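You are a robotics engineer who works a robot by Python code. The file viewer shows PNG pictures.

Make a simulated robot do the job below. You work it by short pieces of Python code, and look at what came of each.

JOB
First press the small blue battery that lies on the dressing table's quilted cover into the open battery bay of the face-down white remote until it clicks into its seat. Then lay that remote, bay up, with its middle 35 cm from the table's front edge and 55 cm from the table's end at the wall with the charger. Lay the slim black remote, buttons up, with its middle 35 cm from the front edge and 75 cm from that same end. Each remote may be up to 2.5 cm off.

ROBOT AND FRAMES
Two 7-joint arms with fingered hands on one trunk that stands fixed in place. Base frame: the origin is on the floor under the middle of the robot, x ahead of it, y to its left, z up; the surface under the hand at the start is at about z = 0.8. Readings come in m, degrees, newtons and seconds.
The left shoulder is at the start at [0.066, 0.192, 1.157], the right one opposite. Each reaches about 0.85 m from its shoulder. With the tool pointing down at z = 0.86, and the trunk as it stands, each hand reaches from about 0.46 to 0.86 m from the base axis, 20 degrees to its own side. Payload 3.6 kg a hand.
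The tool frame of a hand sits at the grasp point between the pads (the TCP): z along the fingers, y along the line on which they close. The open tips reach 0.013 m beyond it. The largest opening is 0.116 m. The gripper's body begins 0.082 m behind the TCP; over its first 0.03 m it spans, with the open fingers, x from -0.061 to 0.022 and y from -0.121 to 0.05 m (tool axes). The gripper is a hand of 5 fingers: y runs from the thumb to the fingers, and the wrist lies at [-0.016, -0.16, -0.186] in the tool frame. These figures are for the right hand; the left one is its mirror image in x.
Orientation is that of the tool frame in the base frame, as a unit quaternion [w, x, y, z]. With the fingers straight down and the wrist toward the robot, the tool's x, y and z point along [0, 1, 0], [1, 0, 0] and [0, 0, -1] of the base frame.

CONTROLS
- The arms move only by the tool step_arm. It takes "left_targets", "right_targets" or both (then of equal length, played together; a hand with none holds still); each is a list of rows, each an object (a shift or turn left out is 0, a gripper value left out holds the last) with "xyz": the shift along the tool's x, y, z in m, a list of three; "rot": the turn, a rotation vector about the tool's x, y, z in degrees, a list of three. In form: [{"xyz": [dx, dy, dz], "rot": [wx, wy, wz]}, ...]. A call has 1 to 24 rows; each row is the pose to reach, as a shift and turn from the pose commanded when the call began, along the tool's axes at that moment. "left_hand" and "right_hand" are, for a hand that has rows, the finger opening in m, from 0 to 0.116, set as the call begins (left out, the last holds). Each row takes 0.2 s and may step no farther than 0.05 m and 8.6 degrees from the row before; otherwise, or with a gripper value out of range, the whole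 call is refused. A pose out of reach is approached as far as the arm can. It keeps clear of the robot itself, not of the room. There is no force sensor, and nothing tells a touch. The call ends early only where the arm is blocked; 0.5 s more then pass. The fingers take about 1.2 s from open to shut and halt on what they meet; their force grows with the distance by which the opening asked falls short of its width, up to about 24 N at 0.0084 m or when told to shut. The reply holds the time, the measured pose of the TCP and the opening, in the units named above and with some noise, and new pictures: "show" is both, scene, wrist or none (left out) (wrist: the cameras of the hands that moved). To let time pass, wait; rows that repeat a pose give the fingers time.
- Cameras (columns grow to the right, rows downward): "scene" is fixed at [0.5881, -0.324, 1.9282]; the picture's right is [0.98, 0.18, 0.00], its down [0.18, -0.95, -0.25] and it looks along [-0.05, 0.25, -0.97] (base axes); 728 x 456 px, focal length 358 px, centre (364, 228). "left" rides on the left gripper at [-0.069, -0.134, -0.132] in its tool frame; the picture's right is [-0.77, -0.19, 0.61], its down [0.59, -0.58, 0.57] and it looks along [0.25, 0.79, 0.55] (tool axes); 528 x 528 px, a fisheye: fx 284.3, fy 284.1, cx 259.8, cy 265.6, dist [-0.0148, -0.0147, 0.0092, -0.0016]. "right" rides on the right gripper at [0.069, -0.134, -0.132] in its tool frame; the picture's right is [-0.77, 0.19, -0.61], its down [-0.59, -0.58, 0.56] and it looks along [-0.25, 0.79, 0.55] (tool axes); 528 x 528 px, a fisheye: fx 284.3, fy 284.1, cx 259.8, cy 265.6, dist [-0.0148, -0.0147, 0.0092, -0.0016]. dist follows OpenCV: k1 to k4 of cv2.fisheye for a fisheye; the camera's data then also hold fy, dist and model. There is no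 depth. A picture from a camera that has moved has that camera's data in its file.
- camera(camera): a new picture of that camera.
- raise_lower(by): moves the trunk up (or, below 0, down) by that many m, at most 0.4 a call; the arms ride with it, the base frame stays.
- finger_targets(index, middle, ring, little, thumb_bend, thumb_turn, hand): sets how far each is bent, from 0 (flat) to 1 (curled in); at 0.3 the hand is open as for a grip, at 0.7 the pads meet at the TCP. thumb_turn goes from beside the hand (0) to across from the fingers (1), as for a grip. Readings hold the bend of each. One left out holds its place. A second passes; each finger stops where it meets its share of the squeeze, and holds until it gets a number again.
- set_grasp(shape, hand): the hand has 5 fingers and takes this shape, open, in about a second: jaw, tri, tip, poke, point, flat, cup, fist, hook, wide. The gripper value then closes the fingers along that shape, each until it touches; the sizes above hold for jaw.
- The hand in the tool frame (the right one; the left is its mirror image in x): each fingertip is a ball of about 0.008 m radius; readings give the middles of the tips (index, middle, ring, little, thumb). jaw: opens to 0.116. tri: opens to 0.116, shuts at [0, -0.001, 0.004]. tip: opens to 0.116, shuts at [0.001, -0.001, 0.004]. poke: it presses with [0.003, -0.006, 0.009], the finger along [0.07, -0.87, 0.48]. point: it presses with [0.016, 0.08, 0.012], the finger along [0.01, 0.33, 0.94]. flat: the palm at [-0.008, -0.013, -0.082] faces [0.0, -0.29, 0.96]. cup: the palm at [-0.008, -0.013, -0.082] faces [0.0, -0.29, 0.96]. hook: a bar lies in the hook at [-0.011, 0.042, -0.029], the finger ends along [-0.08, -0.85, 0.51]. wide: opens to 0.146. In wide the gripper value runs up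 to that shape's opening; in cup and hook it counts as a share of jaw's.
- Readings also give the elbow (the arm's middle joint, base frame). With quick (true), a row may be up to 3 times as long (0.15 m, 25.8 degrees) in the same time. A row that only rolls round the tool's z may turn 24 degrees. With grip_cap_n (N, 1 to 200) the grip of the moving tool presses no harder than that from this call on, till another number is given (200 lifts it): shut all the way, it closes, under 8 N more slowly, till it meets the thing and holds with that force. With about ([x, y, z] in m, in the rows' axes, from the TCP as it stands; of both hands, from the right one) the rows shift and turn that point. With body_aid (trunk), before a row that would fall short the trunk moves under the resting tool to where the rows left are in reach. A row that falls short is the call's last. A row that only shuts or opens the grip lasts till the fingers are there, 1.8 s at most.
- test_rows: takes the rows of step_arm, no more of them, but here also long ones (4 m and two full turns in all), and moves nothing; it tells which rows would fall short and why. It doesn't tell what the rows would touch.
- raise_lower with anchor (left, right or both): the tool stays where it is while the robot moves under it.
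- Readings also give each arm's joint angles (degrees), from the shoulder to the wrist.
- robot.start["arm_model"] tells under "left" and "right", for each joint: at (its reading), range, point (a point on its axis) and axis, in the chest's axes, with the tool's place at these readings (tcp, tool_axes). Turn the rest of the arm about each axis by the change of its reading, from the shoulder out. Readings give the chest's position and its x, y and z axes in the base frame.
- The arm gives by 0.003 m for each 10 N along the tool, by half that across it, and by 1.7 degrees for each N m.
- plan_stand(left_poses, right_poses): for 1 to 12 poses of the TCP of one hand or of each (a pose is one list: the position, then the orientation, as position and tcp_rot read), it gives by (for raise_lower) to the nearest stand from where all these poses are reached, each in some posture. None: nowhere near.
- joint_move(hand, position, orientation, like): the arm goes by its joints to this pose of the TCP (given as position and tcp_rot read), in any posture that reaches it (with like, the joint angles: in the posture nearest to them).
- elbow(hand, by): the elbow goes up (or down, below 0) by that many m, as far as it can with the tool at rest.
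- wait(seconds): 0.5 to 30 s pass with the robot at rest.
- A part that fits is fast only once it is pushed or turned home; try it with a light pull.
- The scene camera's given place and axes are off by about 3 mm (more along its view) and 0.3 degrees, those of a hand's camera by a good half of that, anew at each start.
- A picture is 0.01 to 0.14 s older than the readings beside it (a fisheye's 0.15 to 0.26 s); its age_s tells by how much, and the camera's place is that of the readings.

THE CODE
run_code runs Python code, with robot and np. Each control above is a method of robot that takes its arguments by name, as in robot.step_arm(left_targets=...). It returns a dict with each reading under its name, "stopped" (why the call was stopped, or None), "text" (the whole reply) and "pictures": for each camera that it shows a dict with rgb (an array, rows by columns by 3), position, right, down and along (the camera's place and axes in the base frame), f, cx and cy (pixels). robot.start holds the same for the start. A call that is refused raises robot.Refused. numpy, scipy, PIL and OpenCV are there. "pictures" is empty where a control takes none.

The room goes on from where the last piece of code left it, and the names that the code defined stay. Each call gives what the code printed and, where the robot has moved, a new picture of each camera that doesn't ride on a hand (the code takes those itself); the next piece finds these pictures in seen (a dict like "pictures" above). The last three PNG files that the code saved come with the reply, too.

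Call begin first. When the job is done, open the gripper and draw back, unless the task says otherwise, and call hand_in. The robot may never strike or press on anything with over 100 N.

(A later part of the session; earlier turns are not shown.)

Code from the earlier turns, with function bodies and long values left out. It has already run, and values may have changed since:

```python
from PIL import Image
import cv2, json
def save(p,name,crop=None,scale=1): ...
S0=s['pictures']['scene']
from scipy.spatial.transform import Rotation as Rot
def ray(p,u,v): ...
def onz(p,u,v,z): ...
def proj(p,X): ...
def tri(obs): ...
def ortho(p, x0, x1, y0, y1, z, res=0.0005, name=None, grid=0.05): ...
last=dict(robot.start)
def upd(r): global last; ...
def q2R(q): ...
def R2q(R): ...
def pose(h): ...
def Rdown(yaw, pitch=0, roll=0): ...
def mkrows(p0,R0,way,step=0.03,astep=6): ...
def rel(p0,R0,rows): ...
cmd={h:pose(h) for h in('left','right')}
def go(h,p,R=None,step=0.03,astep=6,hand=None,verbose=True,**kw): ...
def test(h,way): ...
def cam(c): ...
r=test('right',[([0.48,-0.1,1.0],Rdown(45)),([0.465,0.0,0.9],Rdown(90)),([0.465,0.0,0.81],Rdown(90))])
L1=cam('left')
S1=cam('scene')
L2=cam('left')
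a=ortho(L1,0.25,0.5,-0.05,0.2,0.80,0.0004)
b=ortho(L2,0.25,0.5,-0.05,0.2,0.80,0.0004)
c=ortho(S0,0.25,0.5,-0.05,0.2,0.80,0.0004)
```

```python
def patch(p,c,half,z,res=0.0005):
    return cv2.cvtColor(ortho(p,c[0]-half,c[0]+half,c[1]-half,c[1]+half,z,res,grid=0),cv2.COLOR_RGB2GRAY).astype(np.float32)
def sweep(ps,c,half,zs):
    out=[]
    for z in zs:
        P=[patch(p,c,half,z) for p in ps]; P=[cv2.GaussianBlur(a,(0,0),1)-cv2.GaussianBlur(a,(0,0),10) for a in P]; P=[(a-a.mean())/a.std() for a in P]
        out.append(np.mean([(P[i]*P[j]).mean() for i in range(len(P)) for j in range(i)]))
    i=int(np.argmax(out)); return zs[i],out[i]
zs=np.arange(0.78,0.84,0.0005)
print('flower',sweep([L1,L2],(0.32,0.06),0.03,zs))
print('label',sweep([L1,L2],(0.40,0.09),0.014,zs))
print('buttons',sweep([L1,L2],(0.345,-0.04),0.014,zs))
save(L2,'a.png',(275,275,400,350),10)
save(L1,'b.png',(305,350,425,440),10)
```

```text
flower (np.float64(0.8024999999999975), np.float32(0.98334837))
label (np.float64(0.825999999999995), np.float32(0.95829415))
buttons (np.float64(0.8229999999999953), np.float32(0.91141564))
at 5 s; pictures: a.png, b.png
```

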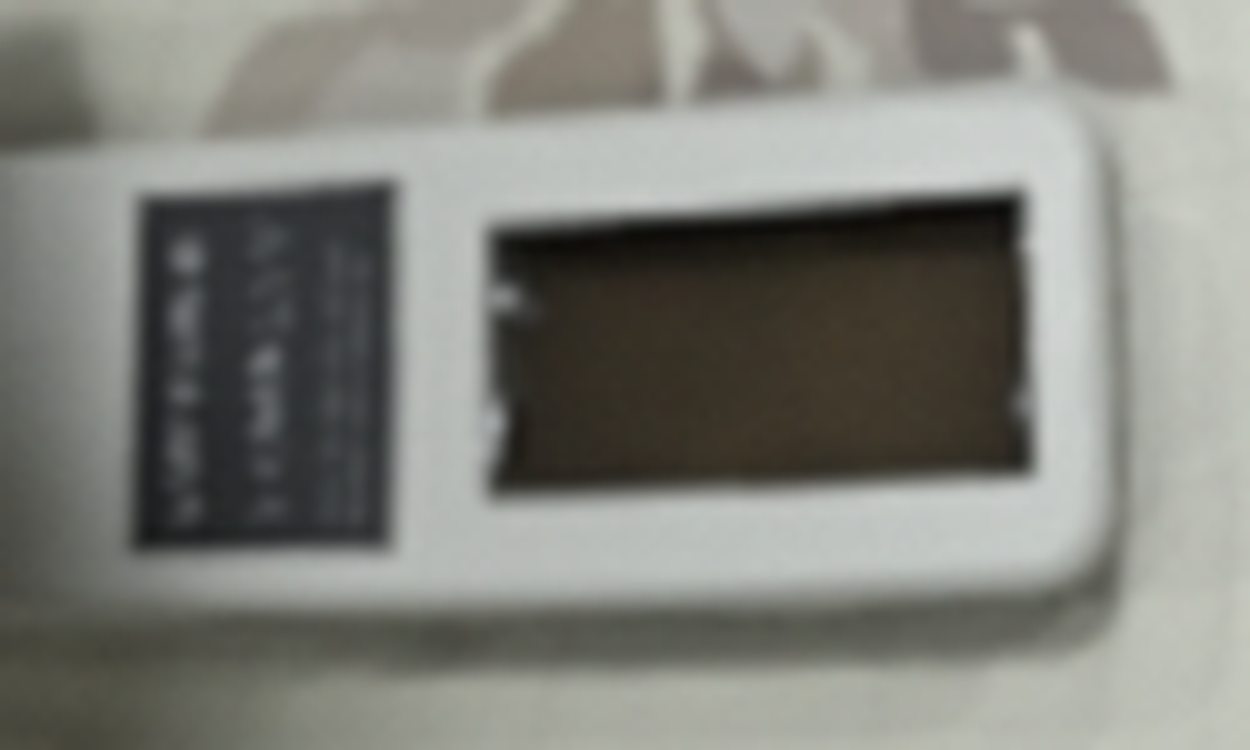

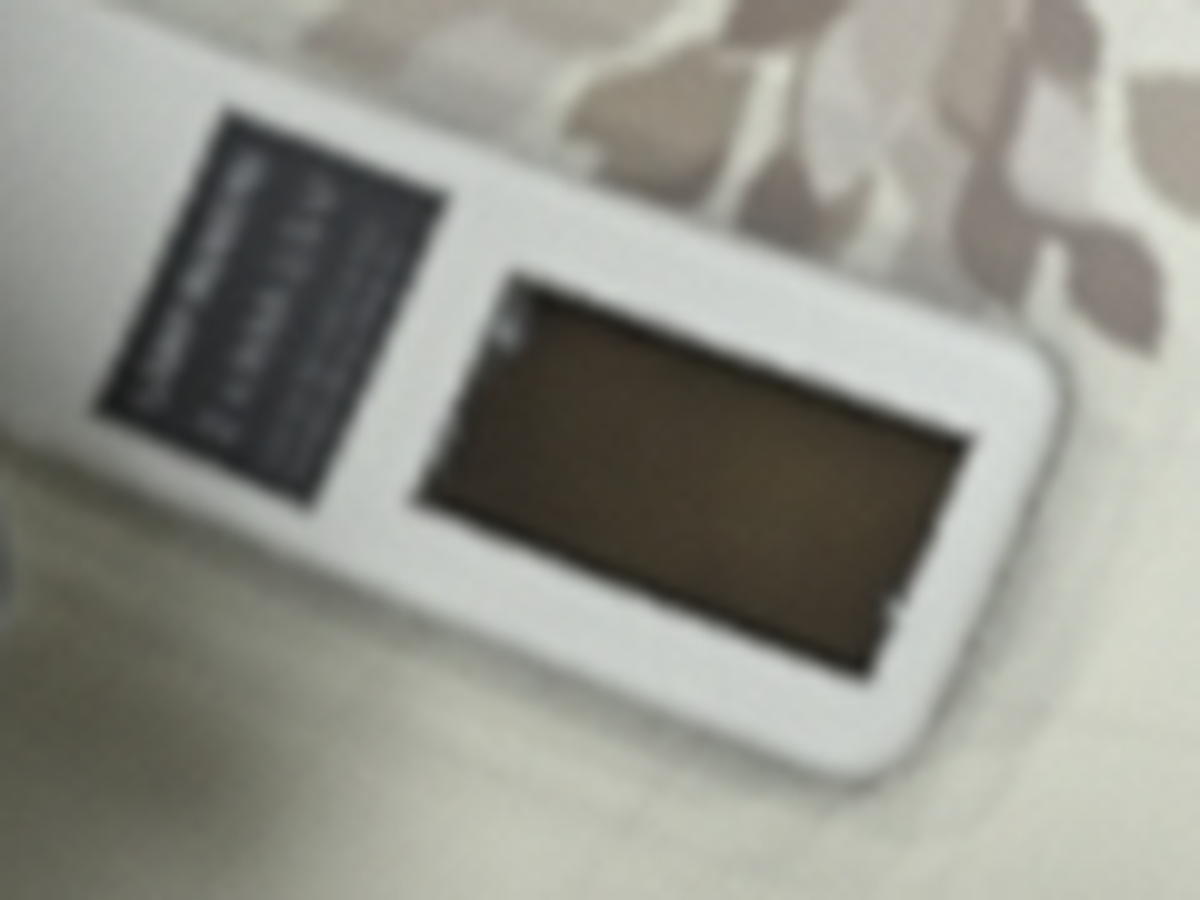

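```python
r=test('left',[([0.41,0.10,0.87],Rdown(-60,10))])
if 'every row is in reach' in r['text']:
    go('left',[0.41,0.10,0.87],Rdown(-60,10))
    L3=cam('left'); save(L3,'l.png',scale=2)
    u,v=proj(L3,[0.365,0.122,0.826])[0].astype(int); save(L3,'a.png',(u-50,v-50,u+50,v+50),10)
go('left',[0.49,0.0,0.87],Rdown(-75,15))
L4=cam('left'); u,v=proj(L4,[0.472,0.0,0.807])[0].astype(int); save(L4,'b.png',(u-50,v-50,u+50,v+50),10)
```

```text
every row is in reach
left fingertips at the last pose, as now bent (base frame): [[0.434, 0.039, 0.855], [0.45, 0.049, 0.855], [0.466, 0.057, 0.86], [0.482, 0.062, 0.879], [0.376, 0.157, 0.879]]
left at [0.4086 0.0989 0.8709] err [-0.0014 -0.0011  0.0009] ang [-0.22 -0.15  0.25] w 0.1157 elbow [0.1797, 0.3991, 0.9541] q [24.0, 46.0, -14.8, 130.1, 64.5, -81.9, -7.5]
left at [ 0.4902 -0.0004  0.8707] err [ 0.0002 -0.0004  0.0007] ang [-0.07  0.14 -0.26] w 0.1157 elbow [0.301, 0.3025, 0.9771] q [49.5, 31.9, -30.8, 102.4, 66.2, -85.2, -19.7]
at 9 s; pictures: scene, l.png, a.png, b.png
```

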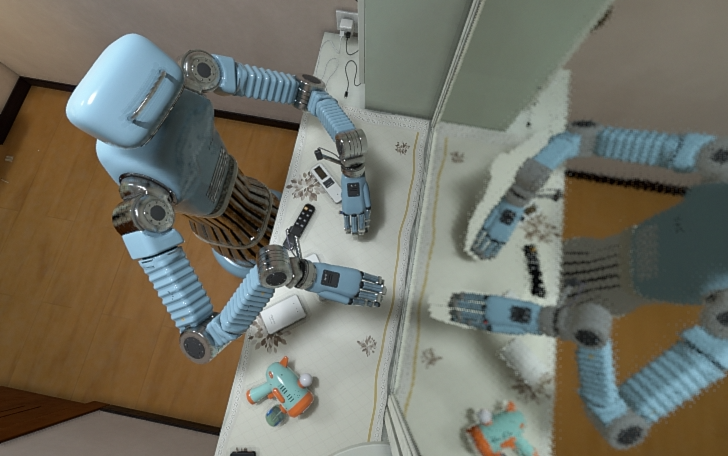

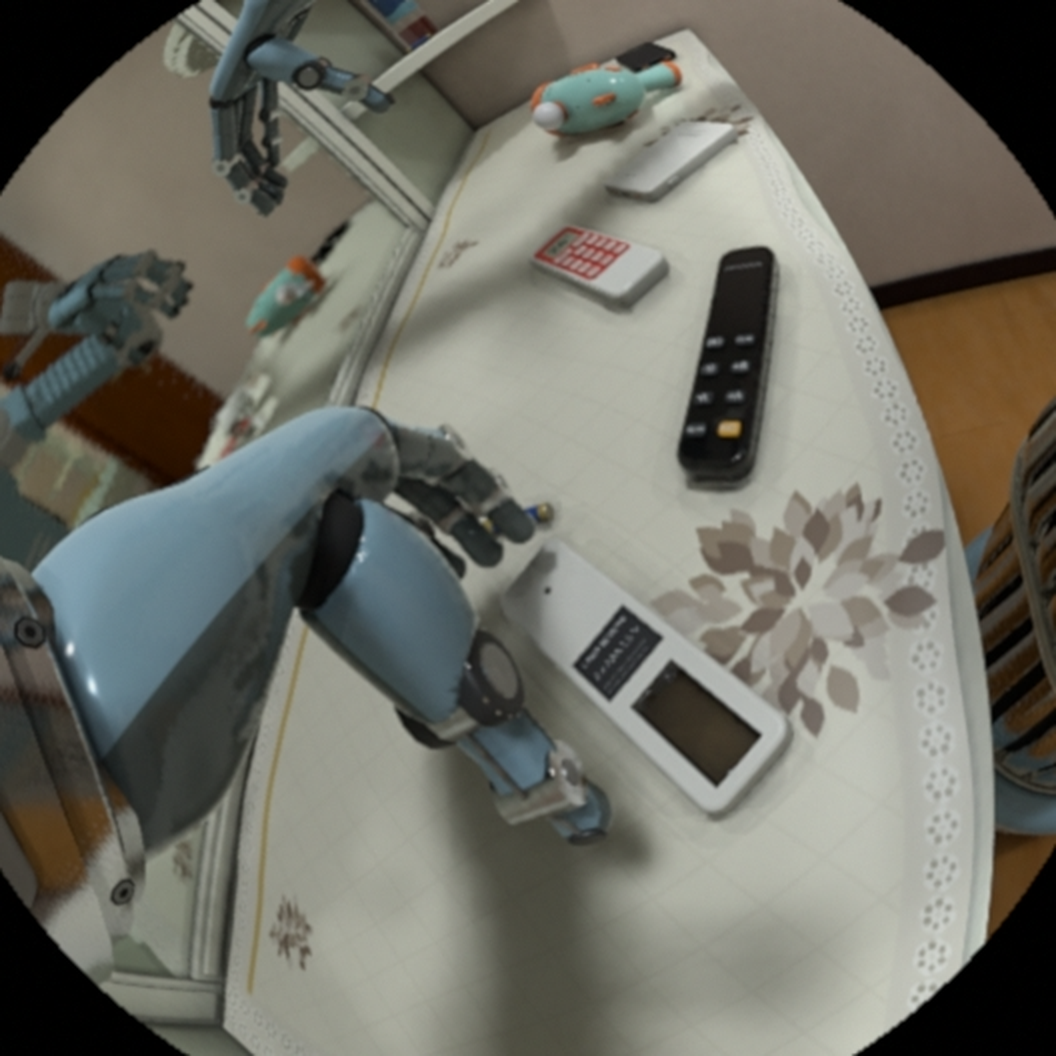

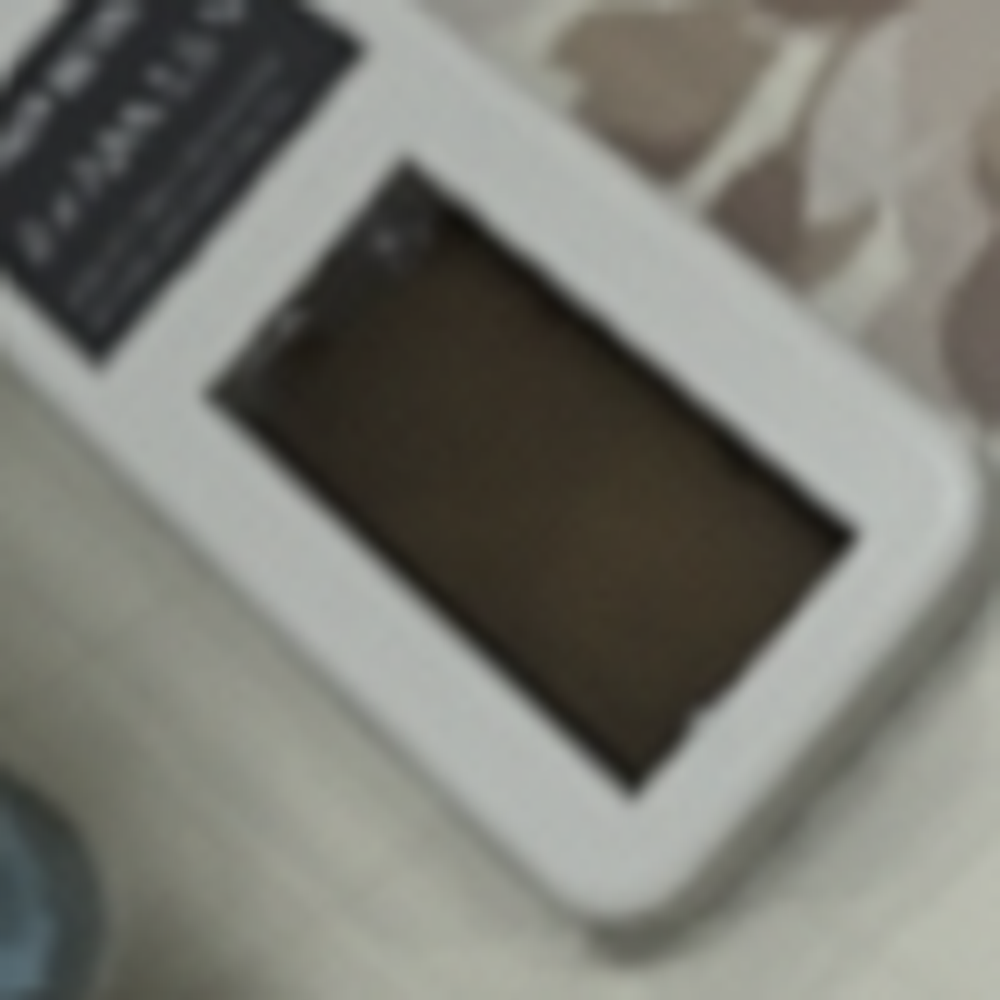

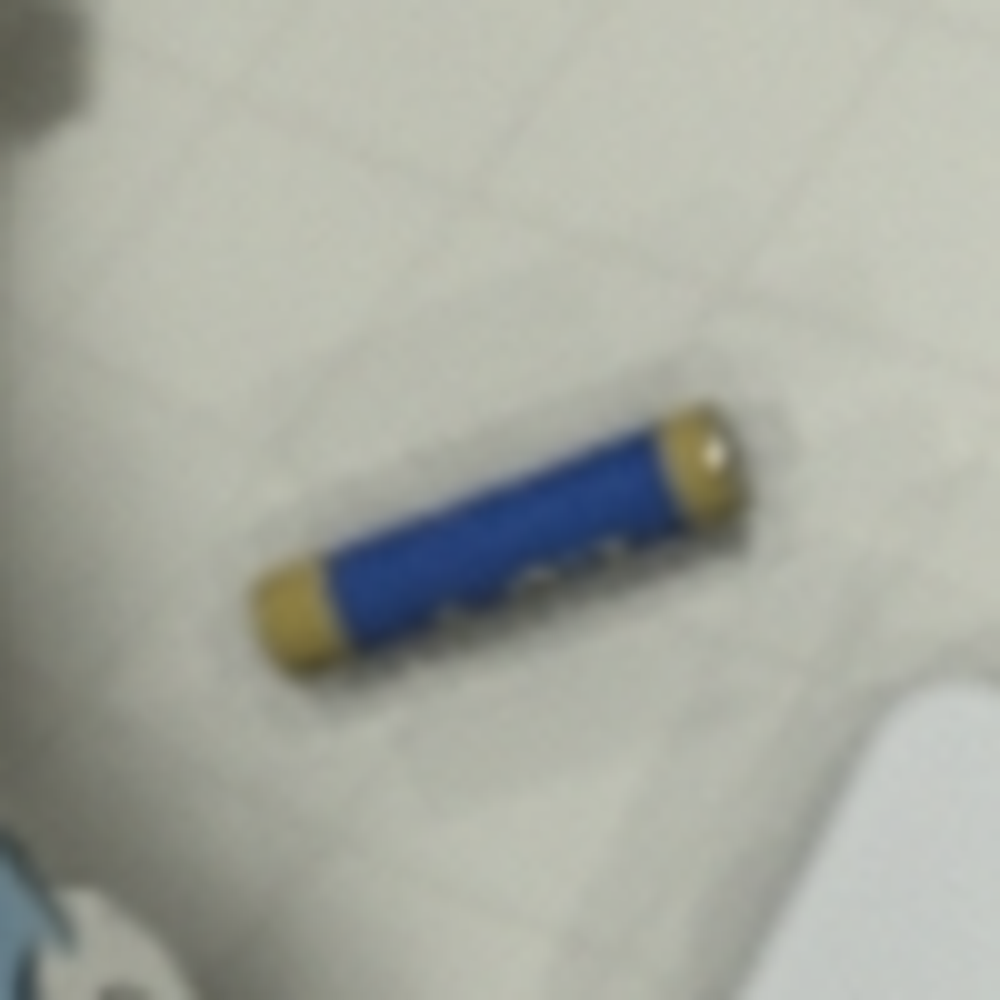

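```python
AM=robot.start['arm_model']
def fk(h,q=None):
    m=AM[h]; q=np.array(last[h+'_joint angles'] if q is None else q)
    R=np.eye(3); t=np.zeros(3); pts=[]
    for i in range(7):
        p=np.array(m['point'][i]); a=np.array(m['axis'][i]); pts.append(R@p+t)
        Ri=Rot.from_rotvec(a/np.linalg.norm(a)*np.radians(q[i]-m['at'][i])).as_matrix()
        t=R@(p-Ri@p)+t; R=R@Ri
    pts.append(R@np.array(m['tcp'])+t)
    C=np.array(last['chest axes']).T; c=np.array(last['chest position'])
    return np.array([C@p+c for p in pts]), C@R@np.array(m['tool_axes']).T
print(fk('left')[0]); print(last['chest position'],last['chest axes'])
def camavg(c,n=3):
    ps=[cam(c) for _ in range(n)]
    p=dict(ps[0]); p['rgb']=np.mean([np.asarray(a['rgb'],float) for a in ps],0).round().astype(np.uint8)
    for k in('position','right','down','along'):
        p[k]=np.mean([a[k] for a in ps],0)
    p['sd']=(np.std([a['position'] for a in ps],0),np.std([a['along'] for a in ps],0))
    return p
L4=camavg('left',4); print(L4['sd'])
go('left',[0.45,0.04,0.88],Rdown(-115,15)); robot.wait(seconds=0.5)
L5=camavg('left'); print(fk('left')[0][3:])
go('left',[0.37,0.11,0.885],Rdown(-132,0)); robot.wait(seconds=0.5)
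L6=camavg('left'); print(fk('left')[0][3:])
save(L5,'a.png',scale=2); save(L6,'b.png',scale=2)
```

```text
[[ 0.0551  0.1242  1.1543]
 [ 0.071   0.1901  1.1592]
 [ 0.1337  0.2302  1.1024]
 [ 0.3004  0.305   0.9793]
 [ 0.3734  0.247   1.0046]
 [ 0.4788  0.1063  1.0911]
 [ 0.4865  0.0773  1.045 ]
 [ 0.4901 -0.001   0.8698]]
[0.0356, -0.0004, 1.1566] [[0.9933, 0.0, -0.1159], [0.0, 1.0, -0.0001], [0.1159, 0.0001, 0.9933]]
(array([0., 0., 0.]), array([0., 0., 0.]))
left at [0.4499 0.0396 0.881 ] err [-0.0001 -0.0004  0.001 ] ang [ 0.04 -0.19 -0.2 ] w 0.1157 elbow [0.3122, 0.3169, 1.0001] q [53.2, 34.9, -30.8, 96.2, 87.0, -98.0, -58.2]
[[0.312  0.3143 1.0013]
 [0.3903 0.2622 1.0238]
 [0.5086 0.1276 1.1028]
 [0.496  0.1005 1.0566]
 [0.4494 0.0384 0.881 ]]
left at [0.3704 0.1079 0.8889] err [ 0.0004 -0.0021  0.0039] ang [-0.19 -0.17 -0.09] w 0.1157 elbow [0.2637, 0.3857, 1.0099] q [44.6, 48.5, -30.0, 100.4, 111.1, -100.2, -78.4]
[[0.2643 0.3858 1.0093]
 [0.3501 0.3428 1.0209]
 [0.4899 0.2163 1.0738]
 [0.4626 0.1858 1.0371]
 [0.3709 0.1076 0.8876]]
at 13 s; pictures: scene, a.png, b.png
```

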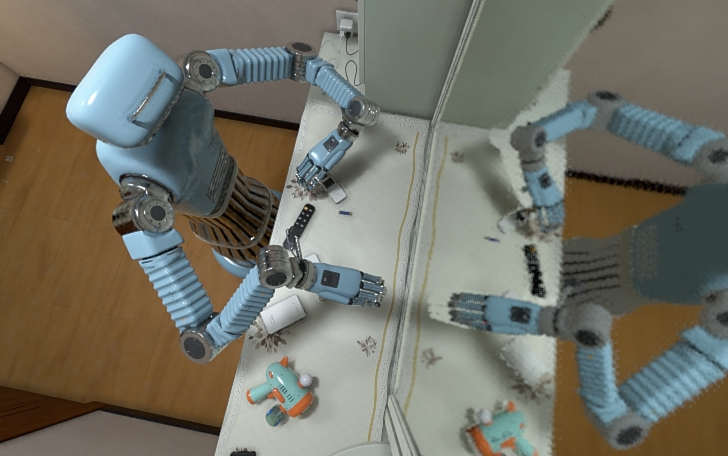

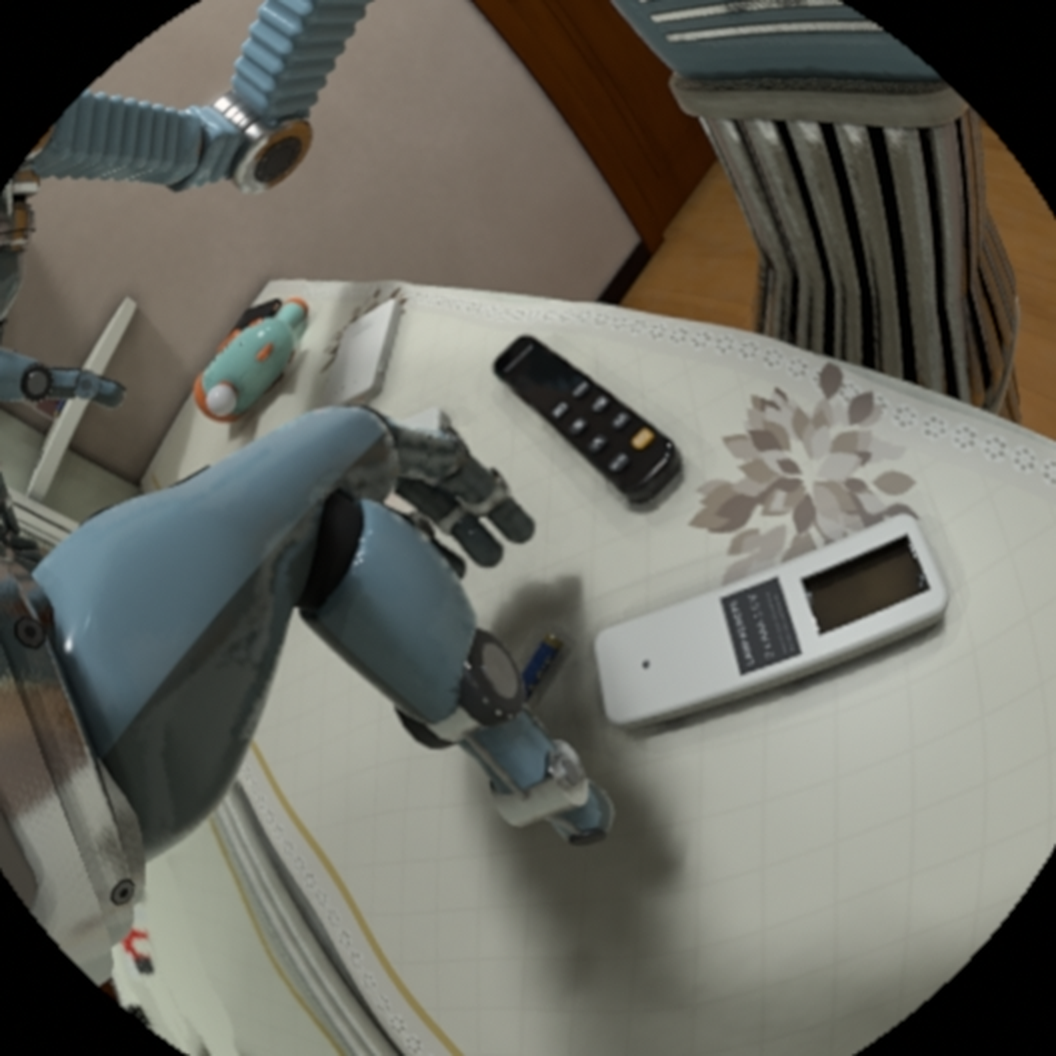

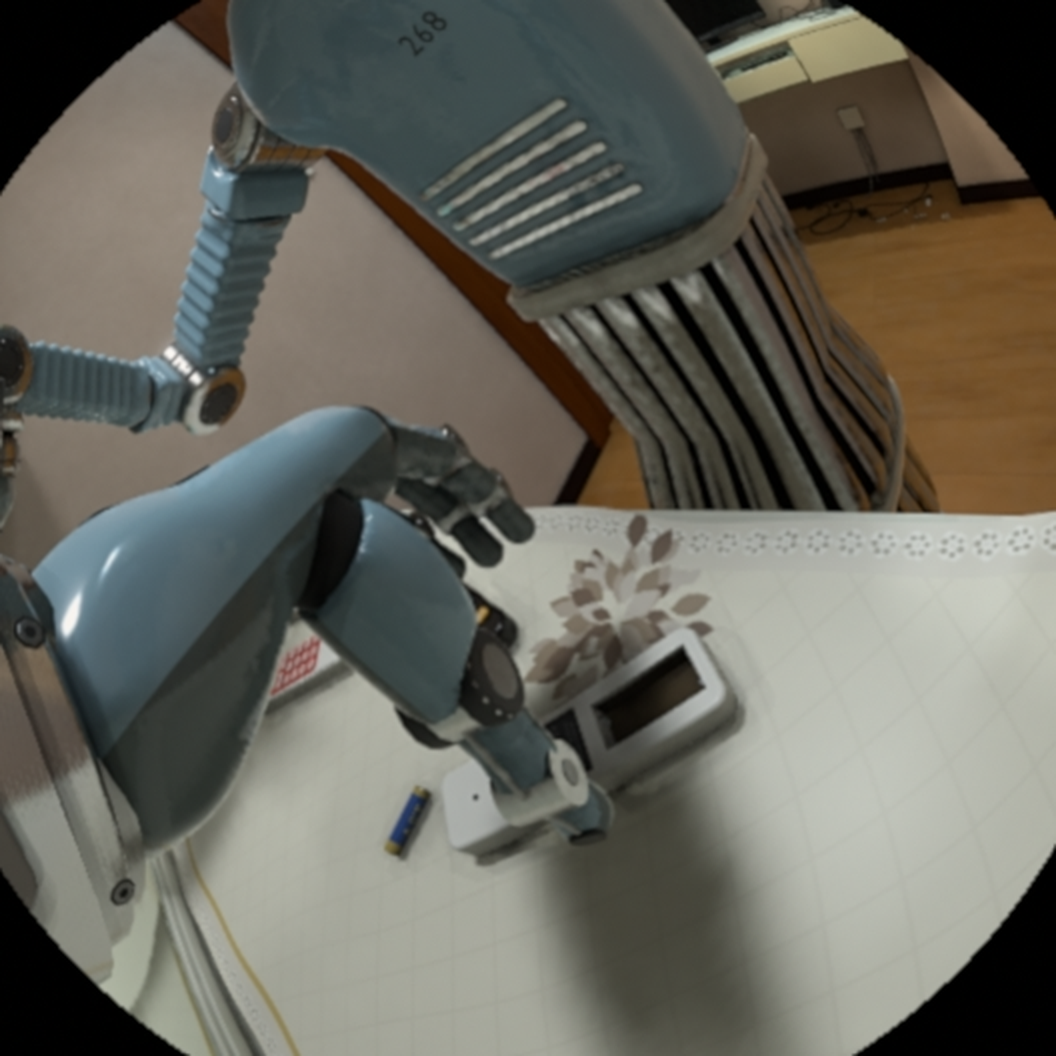

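```python
from scipy.optimize import least_squares
def state(h='left'):
    r=upd(robot.wait(seconds=0.5)); pm,Rm=pose(h)
    print(h,pm,'err',pm-cmd[h][0],'ang',np.degrees(Rot.from_matrix(Rm@cmd[h][1].T).as_rotvec()).round(2),'w',last[h+'_width'],'chest',last['chest position'])
state(); state()
print(L6['position'], cam('left')['position'])
views=[L1,L2,L3,L4,L5,L6]
ims=[ortho(p,0.31,0.47,0.01,0.17,0.826,0.0003) for p in views]
Image.fromarray(np.vstack([np.hstack(ims[:3]),np.hstack(ims[3:])])).save('o.png')
```

```text
left [0.3705 0.1081 0.8887] err [ 0.0005 -0.0019  0.0037] ang [-0.04 -0.11 -0.09] w 0.1157 chest [0.0357, -0.0005, 1.1565]
left [0.3705 0.1081 0.8887] err [ 0.0005 -0.0019  0.0037] ang [-0.04 -0.11 -0.09] w 0.1157 chest [0.0357, -0.0005, 1.1565]
[0.4099 0.2542 1.0221] [0.4099 0.2541 1.0221]
at 14 s; pictures: scene, o.png
```

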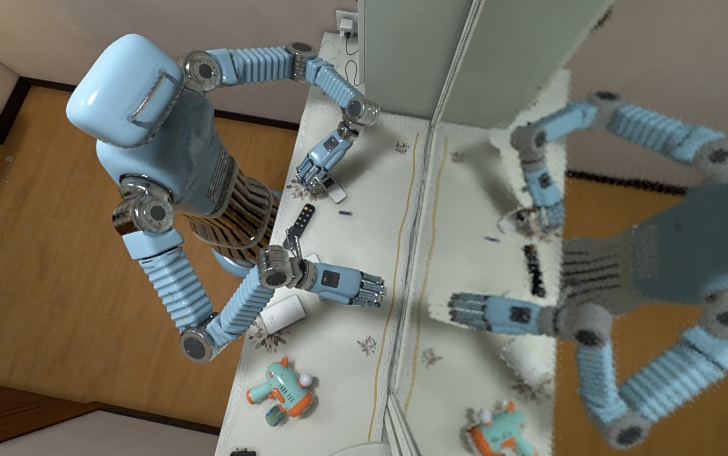

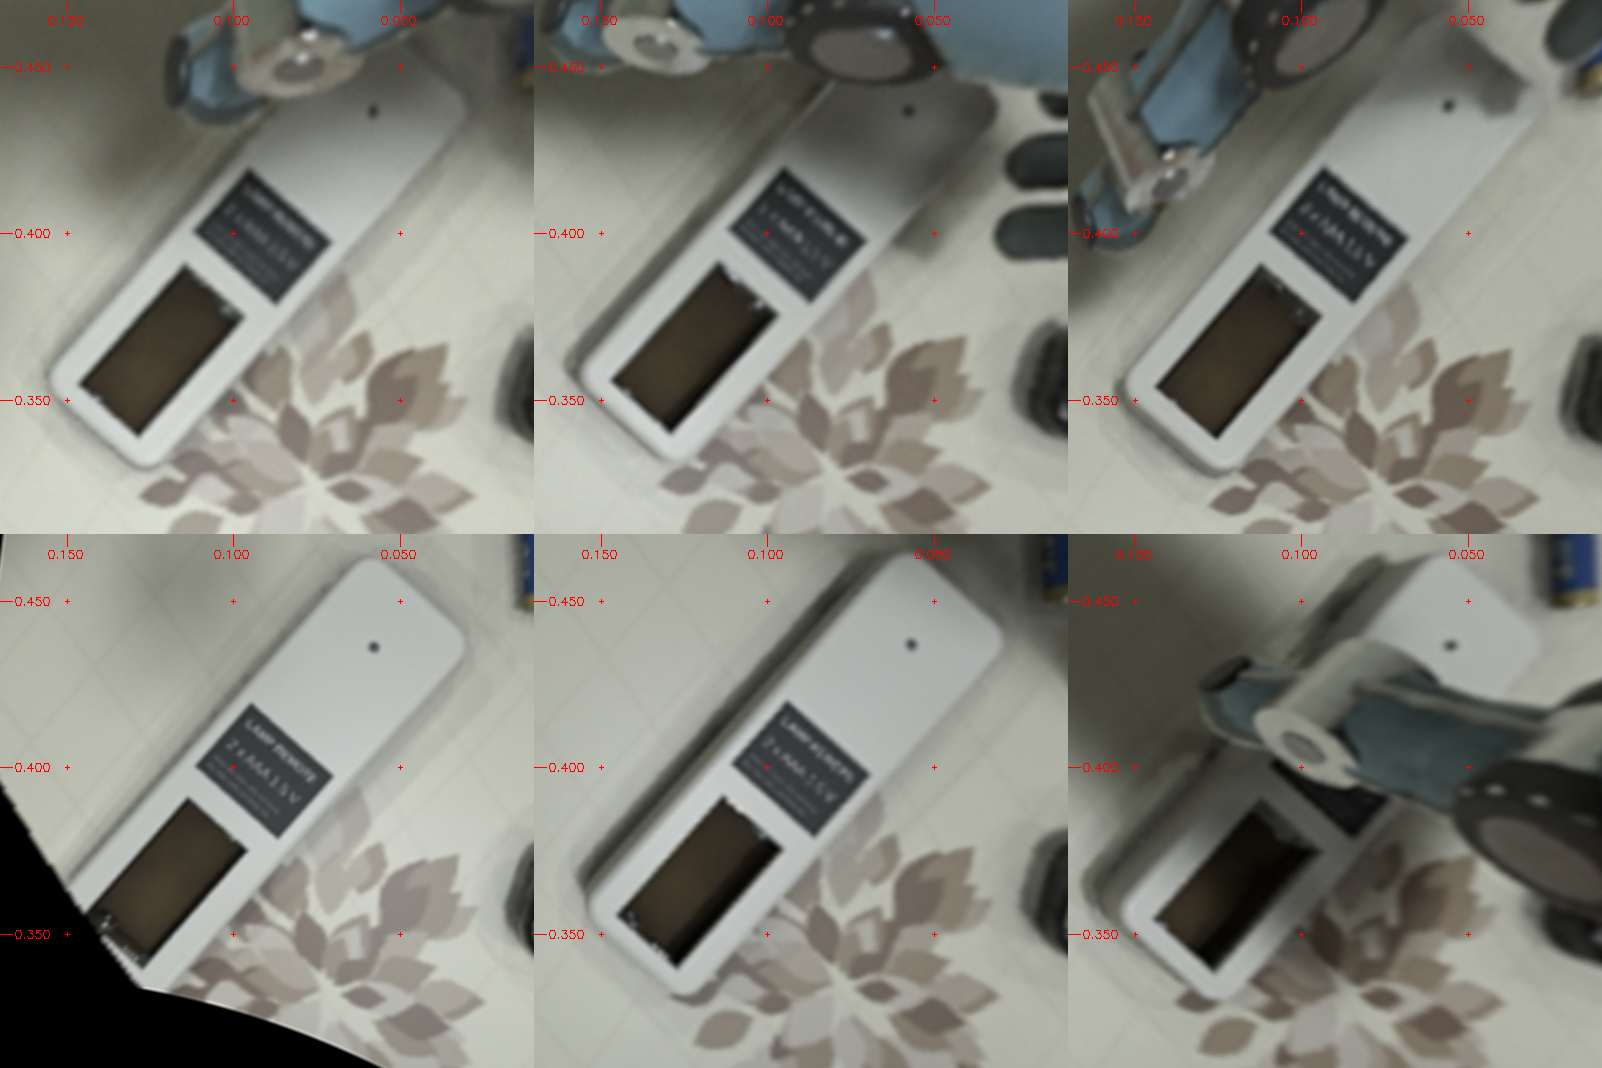

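```python
def gpatch(p,X,half,res=0.0003):
    n=int(half/res); g=np.arange(-n,n+1)*res
    A,B=np.meshgrid(g,g,indexing='ij')
    uv=proj(p,np.stack([X[0]+A.ravel(),X[1]+B.ravel(),np.full(A.size,X[2])],-1)).astype(np.float32)
    gi=np.asarray(p['rgb'],np.float32).mean(2)
    return cv2.remap(gi,uv[:,0].reshape(A.shape),uv[:,1].reshape(A.shape),cv2.INTER_CUBIC)
def match(pref,p,X,half=0.007,srch=0.004,res=0.0003):
    T=gpatch(pref,X,half,res); I=gpatch(p,X,half+srch,res)
    m=cv2.matchTemplate(I,T,cv2.TM_CCOEFF_NORMED); i,j=np.unravel_index(m.argmax(),m.shape)
    if not(0<i<m.shape[0]-1 and 0<j<m.shape[1]-1): return None,0
    di=0.5*(m[i-1,j]-m[i+1,j])/(m[i-1,j]-2*m[i,j]+m[i+1,j]); dj=0.5*(m[i,j-1]-m[i,j+1])/(m[i,j-1]-2*m[i,j]+m[i,j+1])
    c=(m.shape[0]-1)/2
    Y=np.array(X)+[(i+di-c)*res,(j+dj-c)*res,0]
    return proj(p,Y)[0],m.max()
def px2w(j,i): return [0.47-(i-534)*0.0003,0.17-(j-534)*0.0003,0.826]
feats=[px2w(724,795),px2w(783,848),px2w(678,969),px2w(617,915),px2w(787,701),px2w(871,775),px2w(815,837),px2w(731,762),px2w(911,645)]
feats=[np.array(f) for f in feats]
for x in np.arange(0.27,0.36,0.02):
    for y in np.arange(0.03,0.12,0.02):
        if x+ (y-0.09)*0.9<0.345: feats.append(np.array([x,y,0.8025]))
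for y in np.arange(-0.2,0.25,0.04): feats.append(np.array([0.272,y,0.8025]))
obs=[]
for k,X in enumerate(feats):
    o=[(4,k,proj(L5,X)[0])]
    for vi,p in enumerate(views):
        if vi==4: continue
        uv=proj(p,X)[0]
        if np.hypot(*(uv-264))>285 or uv.min()<10 or uv.max()>518: continue
        uv,sc=match(L5,p,X,half=0.005 if k<9 else 0.009)
        if sc>0.85: o.append((vi,k,uv))
    if len(o)>=3: obs+=o
ks=sorted({k for _,k,_ in obs}); print(len(obs),ks)
def adj(p,m):
    C=np.array([p['right'],p['down'],p['along']]).T
    q=dict(p); q['position']=np.array(p['position'])+C@m[:3]; C2=C@Rot.from_rotvec(m[3:6]).as_matrix()
    q['right'],q['down'],q['along']=C2.T; return q
def resid(x,nv):
    m=x[:6]; pv=x[6:6+6*nv].reshape(nv,6); P=x[6+6*nv:].reshape(-1,3)
    V=[adj(p,m+pv[i]) for i,p in enumerate(views)]
    r=[(proj(V[vi],P[ks.index(k)])[0]-uv)/0.3 for vi,k,uv in obs]
    return np.concatenate(r+[m[:3]/0.0015,m[3:]/0.003,pv[:,:3].ravel()/0.0003,pv[:,3:].ravel()/0.0015])
nv=len(views)
x0=np.concatenate([np.zeros(6+6*nv),np.array([feats[k] for k in ks]).ravel()])
so=least_squares(resid,x0,args=(nv,),loss='soft_l1',x_scale=0.001)
mL=so.x[:6]; print('mount',mL[:3],np.degrees(mL[3:])); print(so.x[6:6+6*nv].reshape(nv,6))
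P=so.x[6+6*nv:].reshape(-1,3)
for k,p in zip(ks,P): print(k,p)
print('rms px',np.sqrt(np.mean(so.fun[:2*len(obs)]**2))*0.3)
cov=np.linalg.inv(so.jac.T@so.jac); print(np.sqrt(np.diag(cov))[:6], np.sqrt(np.diag(cov))[6+6*nv:9+6*nv])
```

```text
180 [0, 1, 2, 3, 4, 5, 6, 7, 8, 9, 10, 11, 12, 13, 14, 15, 16, 17, 18, 19, 20, 21, 22, 23, 24, 25, 26, 27, 28, 29, 30, 35, 36, 37, 38, 39, 40]
mount [-0.003  -0.0017 -0.0006] [-0.0786  0.6093  0.0278]
[[-0.0001 -0.0001  0.0005  0.0007 -0.0012  0.0015]
 [-0.0001 -0.0001  0.0001  0.     -0.003  -0.0056]
 [ 0.0001  0.0006 -0.     -0.0012  0.0041  0.0217]
 [-0.0003 -0.0002 -0.0006  0.0005  0.0007 -0.0008]
 [ 0.0001 -0.0001 -0.0001  0.0005  0.001   0.0001]
 [ 0.0002  0.0001  0.0001 -0.0015  0.0002 -0.0003]]
0 [0.3911 0.1132 0.8286]
1 [0.3749 0.0956 0.8283]
2 [0.3385 0.1275 0.8283]
3 [0.355  0.1457 0.8288]
4 [0.4189 0.0945 0.8286]
5 [0.3968 0.0694 0.8286]
6 [0.3782 0.0862 0.8286]
7 [0.4008 0.1113 0.8289]
8 [0.4356 0.0575 0.8287]
9 [0.2715 0.0332 0.8088]
10 [0.2716 0.0529 0.809 ]
11 [0.2719 0.0727 0.8096]
12 [0.272  0.0924 0.8098]
13 [0.2719 0.112  0.8097]
14 [0.2903 0.0322 0.8071]
15 [0.2904 0.0522 0.8076]
16 [0.2908 0.072  0.8081]
17 [0.291  0.0921 0.8086]
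18 [0.2909 0.1116 0.8084]
19 [0.3102 0.0324 0.8075]
20 [0.3102 0.0519 0.8072]
21 [0.3104 0.072  0.8079]
22 [0.3103 0.0917 0.8077]
23 [0.3105 0.1114 0.8079]
24 [0.3301 0.0324 0.8076]
25 [0.3301 0.0521 0.8075]
26 [0.3302 0.0719 0.808 ]
27 [0.3302 0.0916 0.8077]
28 [0.3498 0.0324 0.8076]
29 [0.3499 0.0521 0.8078]
30 [0.3499 0.0718 0.8078]
35 [ 0.2732 -0.0356  0.8083]
36 [0.2736 0.0039 0.8088]
37 [0.2736 0.0432 0.809 ]
38 [0.2739 0.0825 0.8096]
39 [0.2739 0.1218 0.8098]
40 [0.274  0.1611 0.8101]
rms px 0.09764210178347779
[0.0012 0.0009 0.0011 0.0025 0.0032 0.0025] [0.0008 0.0007 0.0018]
at 14 s; pictures: none, as the robot has not moved
```

```python
def view(h,p,R,n=2):
    go(h,p,R,verbose=False); state(h); return camavg(h,n)
V7=view('left',[0.41,0.10,0.90],Rdown(-100,25))
V8=view('left',[0.40,0.05,0.93],Rdown(-80,15))
V9=view('left',[0.43,0.10,0.88],Rdown(-60,10))
V10=view('left',[0.45,0.14,0.97],Rdown(-65,30,0))
V11=view('left',[0.44,0.14,0.93],Rdown(-100,10,20))
V12=view('left',[0.42,-0.02,0.90],Rdown(-95,25,-15))
views=[V7,V8,V9,L4,L5,L6,V10,V11,V12]
ims=[ortho(p,0.25,0.51,-0.05,0.17,0.805,0.0005) for p in views]
Image.fromarray(np.vstack([np.hstack(ims[:3]),np.hstack(ims[3:6]),np.hstack(ims[6:])])).save('o.png')
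```

```text
left [0.4089 0.0993 0.9022] err [-0.0011 -0.0007  0.0022] ang [ 0.27 -0.18  0.09] w 0.1157 chest [0.0357, -0.0005, 1.1565]
left [0.3976 0.0509 0.9286] err [-0.0024  0.0009 -0.0014] ang [-0.02  0.19 -0.03] w 0.1157 chest [0.0357, -0.0005, 1.1565]
left [0.4305 0.0999 0.8805] err [ 0.0005 -0.0001  0.0005] ang [0.3  0.13 0.02] w 0.1157 chest [0.0357, -0.0004, 1.1565]
left [0.449  0.1408 0.9688] err [-0.001   0.0008 -0.0012] ang [-0.01  0.22  0.05] w 0.1157 chest [0.0357, -0.0004, 1.1565]
left [0.44   0.1394 0.9312] err [ 0.     -0.0006  0.0012] ang [-0.07 -0.13  0.05] w 0.1157 chest [0.0357, -0.0004, 1.1565]
left [ 0.4187 -0.0211  0.9006] err [-0.0013 -0.0011  0.0006] ang [ 0.22 -0.08 -0.16] w 0.1157 chest [0.0357, -0.0006, 1.1565]
at 27 s; pictures: scene, o.png
```

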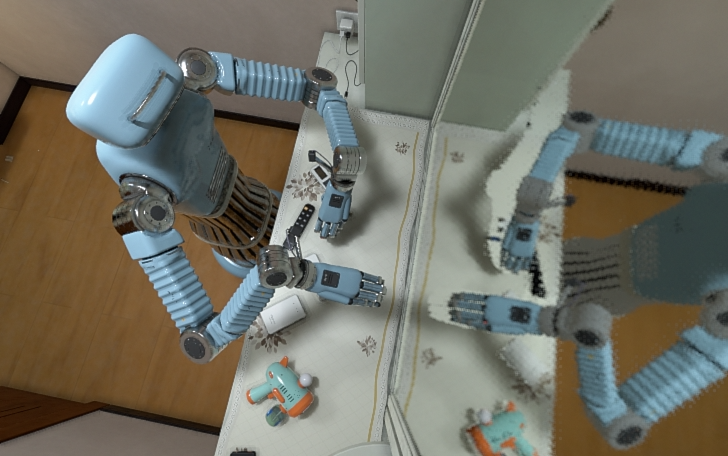

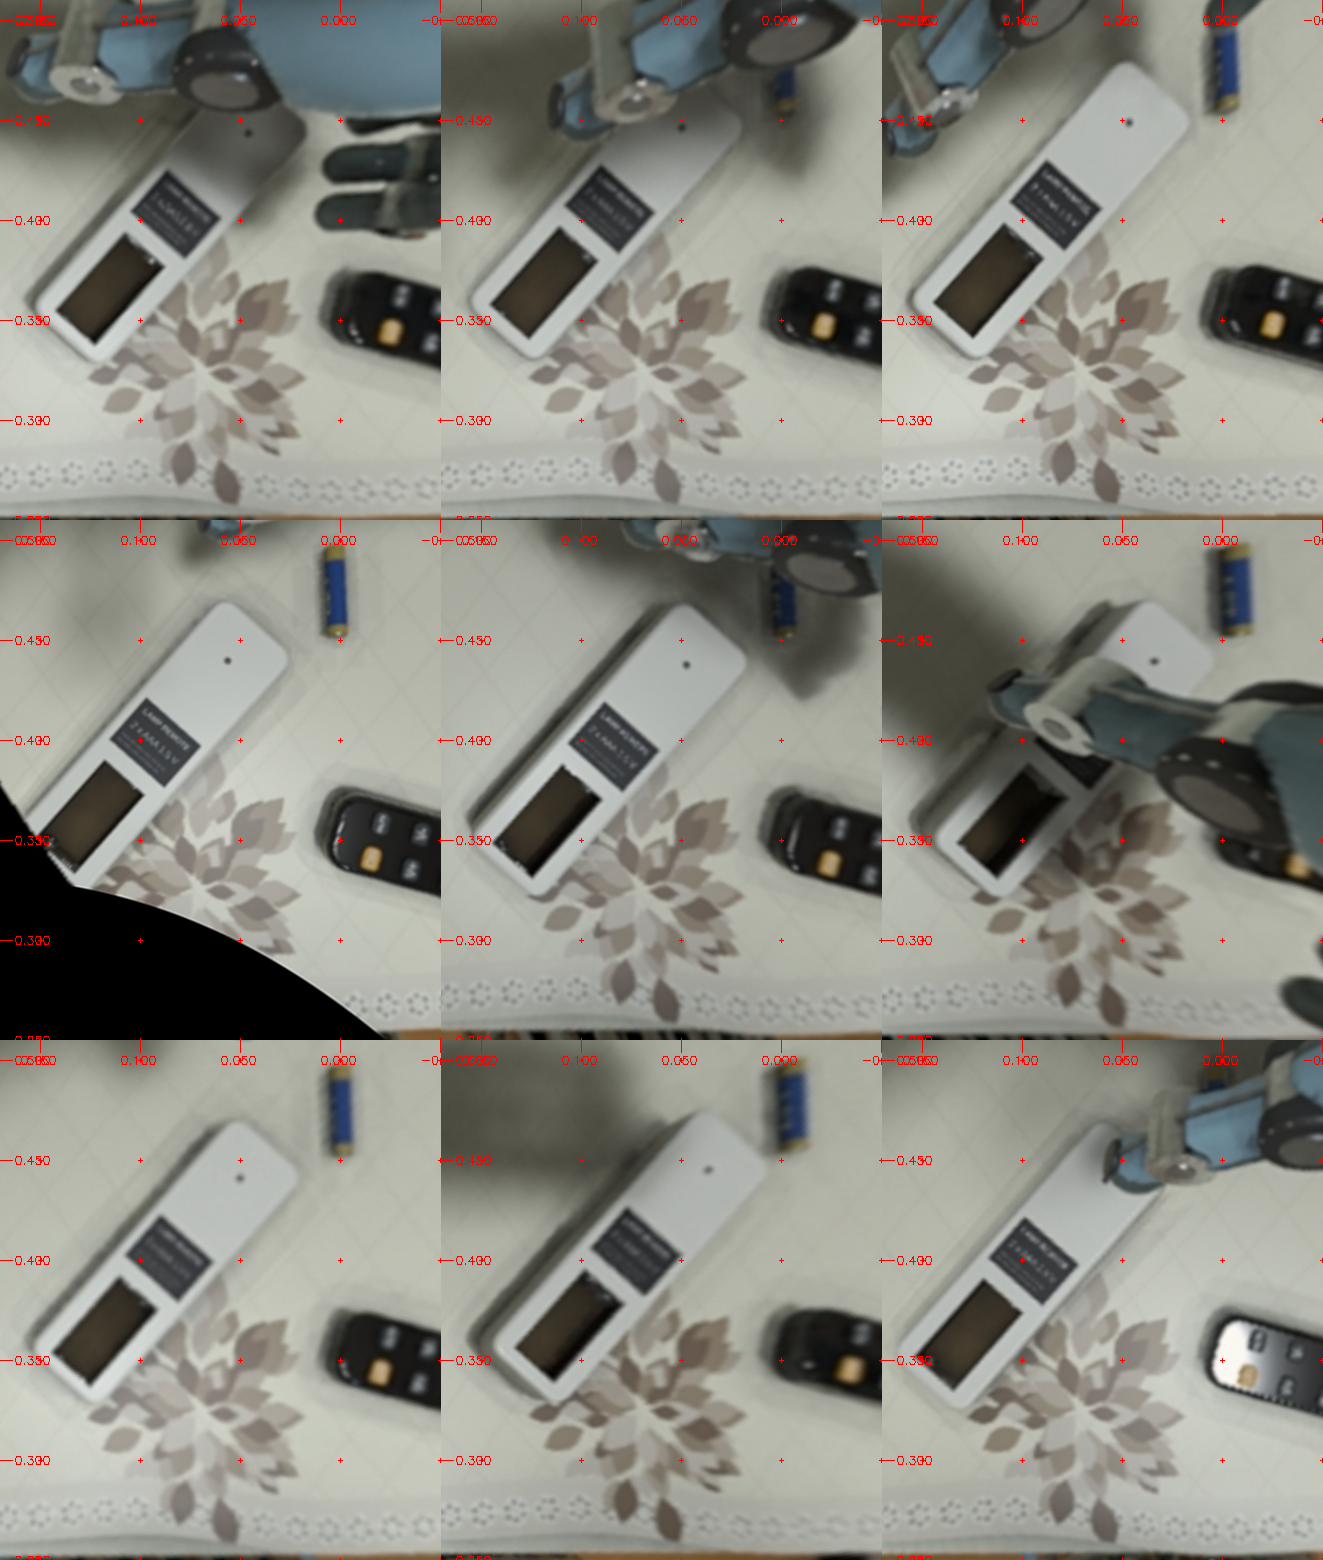

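```python
for k in range(9,len(feats)): feats[k][2]=0.805
obs=[]
for k,X in enumerate(feats):
    o=[(4,k,proj(L5,X)[0])]
    for vi,p in enumerate(views):
        if vi==4: continue
        uv=proj(p,X)[0]
        if np.hypot(*(uv-264))>280 or uv.min()<10 or uv.max()>518: continue
        uv,sc=match(L5,p,X,half=0.005 if k<9 else 0.009)
        if sc>0.85: o.append((vi,k,uv))
    if len(o)>=3: obs+=o
ks=sorted({k for _,k,_ in obs}); print(len(obs),ks)
nv=len(views)
x0=np.concatenate([np.zeros(6+6*nv),np.array([feats[k] for k in ks]).ravel()])
so=least_squares(resid,x0,args=(nv,),loss='soft_l1',x_scale=0.001)
mL=so.x[:6]; print('mount',mL[:3],np.degrees(mL[3:])); pv=so.x[6:6+6*nv].reshape(nv,6); print(pv)
P=so.x[6+6*nv:].reshape(-1,3)
for k,p in zip(ks,P): print(k,p)
print('rms px',np.sqrt(np.mean(so.fun[:2*len(obs)]**2))*0.3)
cov=np.linalg.inv(so.jac.T@so.jac); print(np.sqrt(np.diag(cov))[:6], np.sqrt(np.diag(cov))[6+6*nv:9+6*nv])
VA=[adj(p,mL+pv[i]) for i,p in enumerate(views)]
bay=P[:4].copy(); print('bay c',bay.mean(0),'len',np.linalg.norm(bay[0]-bay[3]),np.linalg.norm(bay[1]-bay[2]),'wid',np.linalg.norm(bay[0]-bay[1]),np.linalg.norm(bay[3]-bay[2]))
d=bay[0]+bay[1]-bay[2]-bay[3]; print(np.degrees(np.arctan2(d[1],d[0])))
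ims=[ortho(VA[i],0.435,0.515,-0.04,0.04,0.8105,0.0002,grid=0.02) for i in (2,3,5,6,7,4)]
Image.fromarray(np.vstack([np.hstack(ims[:3]),np.hstack(ims[3:6])])).save('o.png')
```

```text
316 [0, 1, 2, 3, 4, 5, 6, 7, 8, 9, 10, 11, 12, 13, 14, 15, 16, 17, 18, 19, 20, 21, 22, 23, 24, 25, 26, 27, 28, 29, 30, 32, 33, 34, 35, 36, 37, 38, 39, 40]
mount [-0.0014 -0.001   0.0003] [-0.1193  0.3643 -0.0126]
[[ 0.      0.0001  0.0002 -0.0019  0.0001  0.0006]
 [ 0.0001  0.0004  0.0002 -0.0024  0.      0.0008]
 [ 0.0005  0.      0.0006 -0.0008 -0.0001 -0.0002]
 [-0.0007 -0.0006 -0.001   0.0018  0.0007 -0.0013]
 [-0.0001 -0.0002 -0.0003  0.0016  0.0004 -0.0009]
 [ 0.0001  0.0001  0.0002 -0.0013  0.0001 -0.0004]
 [-0.0002  0.0001 -0.0001 -0.0002 -0.0008  0.0027]
 [-0.     -0.0002 -0.0002  0.0014  0.0002 -0.    ]
 [-0.     -0.0001 -0.      0.0007  0.0001 -0.0001]]
0 [0.391  0.1127 0.8269]
1 [0.3748 0.0951 0.8269]
2 [0.3382 0.1269 0.8269]
3 [0.3547 0.145  0.8272]
4 [0.4189 0.094  0.827 ]
5 [0.3967 0.0689 0.827 ]
6 [0.3781 0.0857 0.8272]
7 [0.4007 0.1109 0.8272]
8 [0.4357 0.057  0.8269]
9 [0.2701 0.0312 0.8079]
10 [0.2701 0.051  0.8079]
11 [0.2702 0.071  0.8081]
12 [0.2704 0.0908 0.8084]
13 [0.2701 0.1106 0.8083]
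14 [0.2891 0.0304 0.8063]
15 [0.2891 0.0504 0.8064]
16 [0.2893 0.0704 0.8068]
17 [0.2895 0.0905 0.8072]
18 [0.2895 0.1103 0.8071]
19 [0.3091 0.0304 0.8062]
20 [0.3091 0.0504 0.8063]
21 [0.3091 0.0703 0.8064]
22 [0.309  0.0903 0.8065]
23 [0.3091 0.1103 0.8066]
24 [0.3291 0.0303 0.8062]
25 [0.329  0.0503 0.8062]
26 [0.3291 0.0703 0.8065]
27 [0.3291 0.0902 0.8064]
28 [0.3491 0.0305 0.8064]
29 [0.3491 0.0503 0.8063]
30 [0.349  0.0702 0.8063]
32 [ 0.2726 -0.1558  0.808 ]
33 [ 0.2726 -0.1163  0.8083]
34 [ 0.2723 -0.0775  0.8077]
35 [ 0.2721 -0.0382  0.8076]
36 [0.2721 0.0015 0.8077]
37 [0.2721 0.0412 0.8079]
38 [0.2721 0.0809 0.8081]
39 [0.2721 0.1205 0.8083]
40 [0.272  0.1603 0.8084]
rms px 0.07138968657108716
[0.0008 0.0007 0.0008 0.0021 0.0021 0.0019] [0.0006 0.0005 0.001 ]
bay c [0.3647 0.1199 0.827 ] len 0.04858891204968524 0.04843639646089341 wid 0.023943382161845977 0.024490296905283617
-41.37450641818789
at 27 s; pictures: o.png
```

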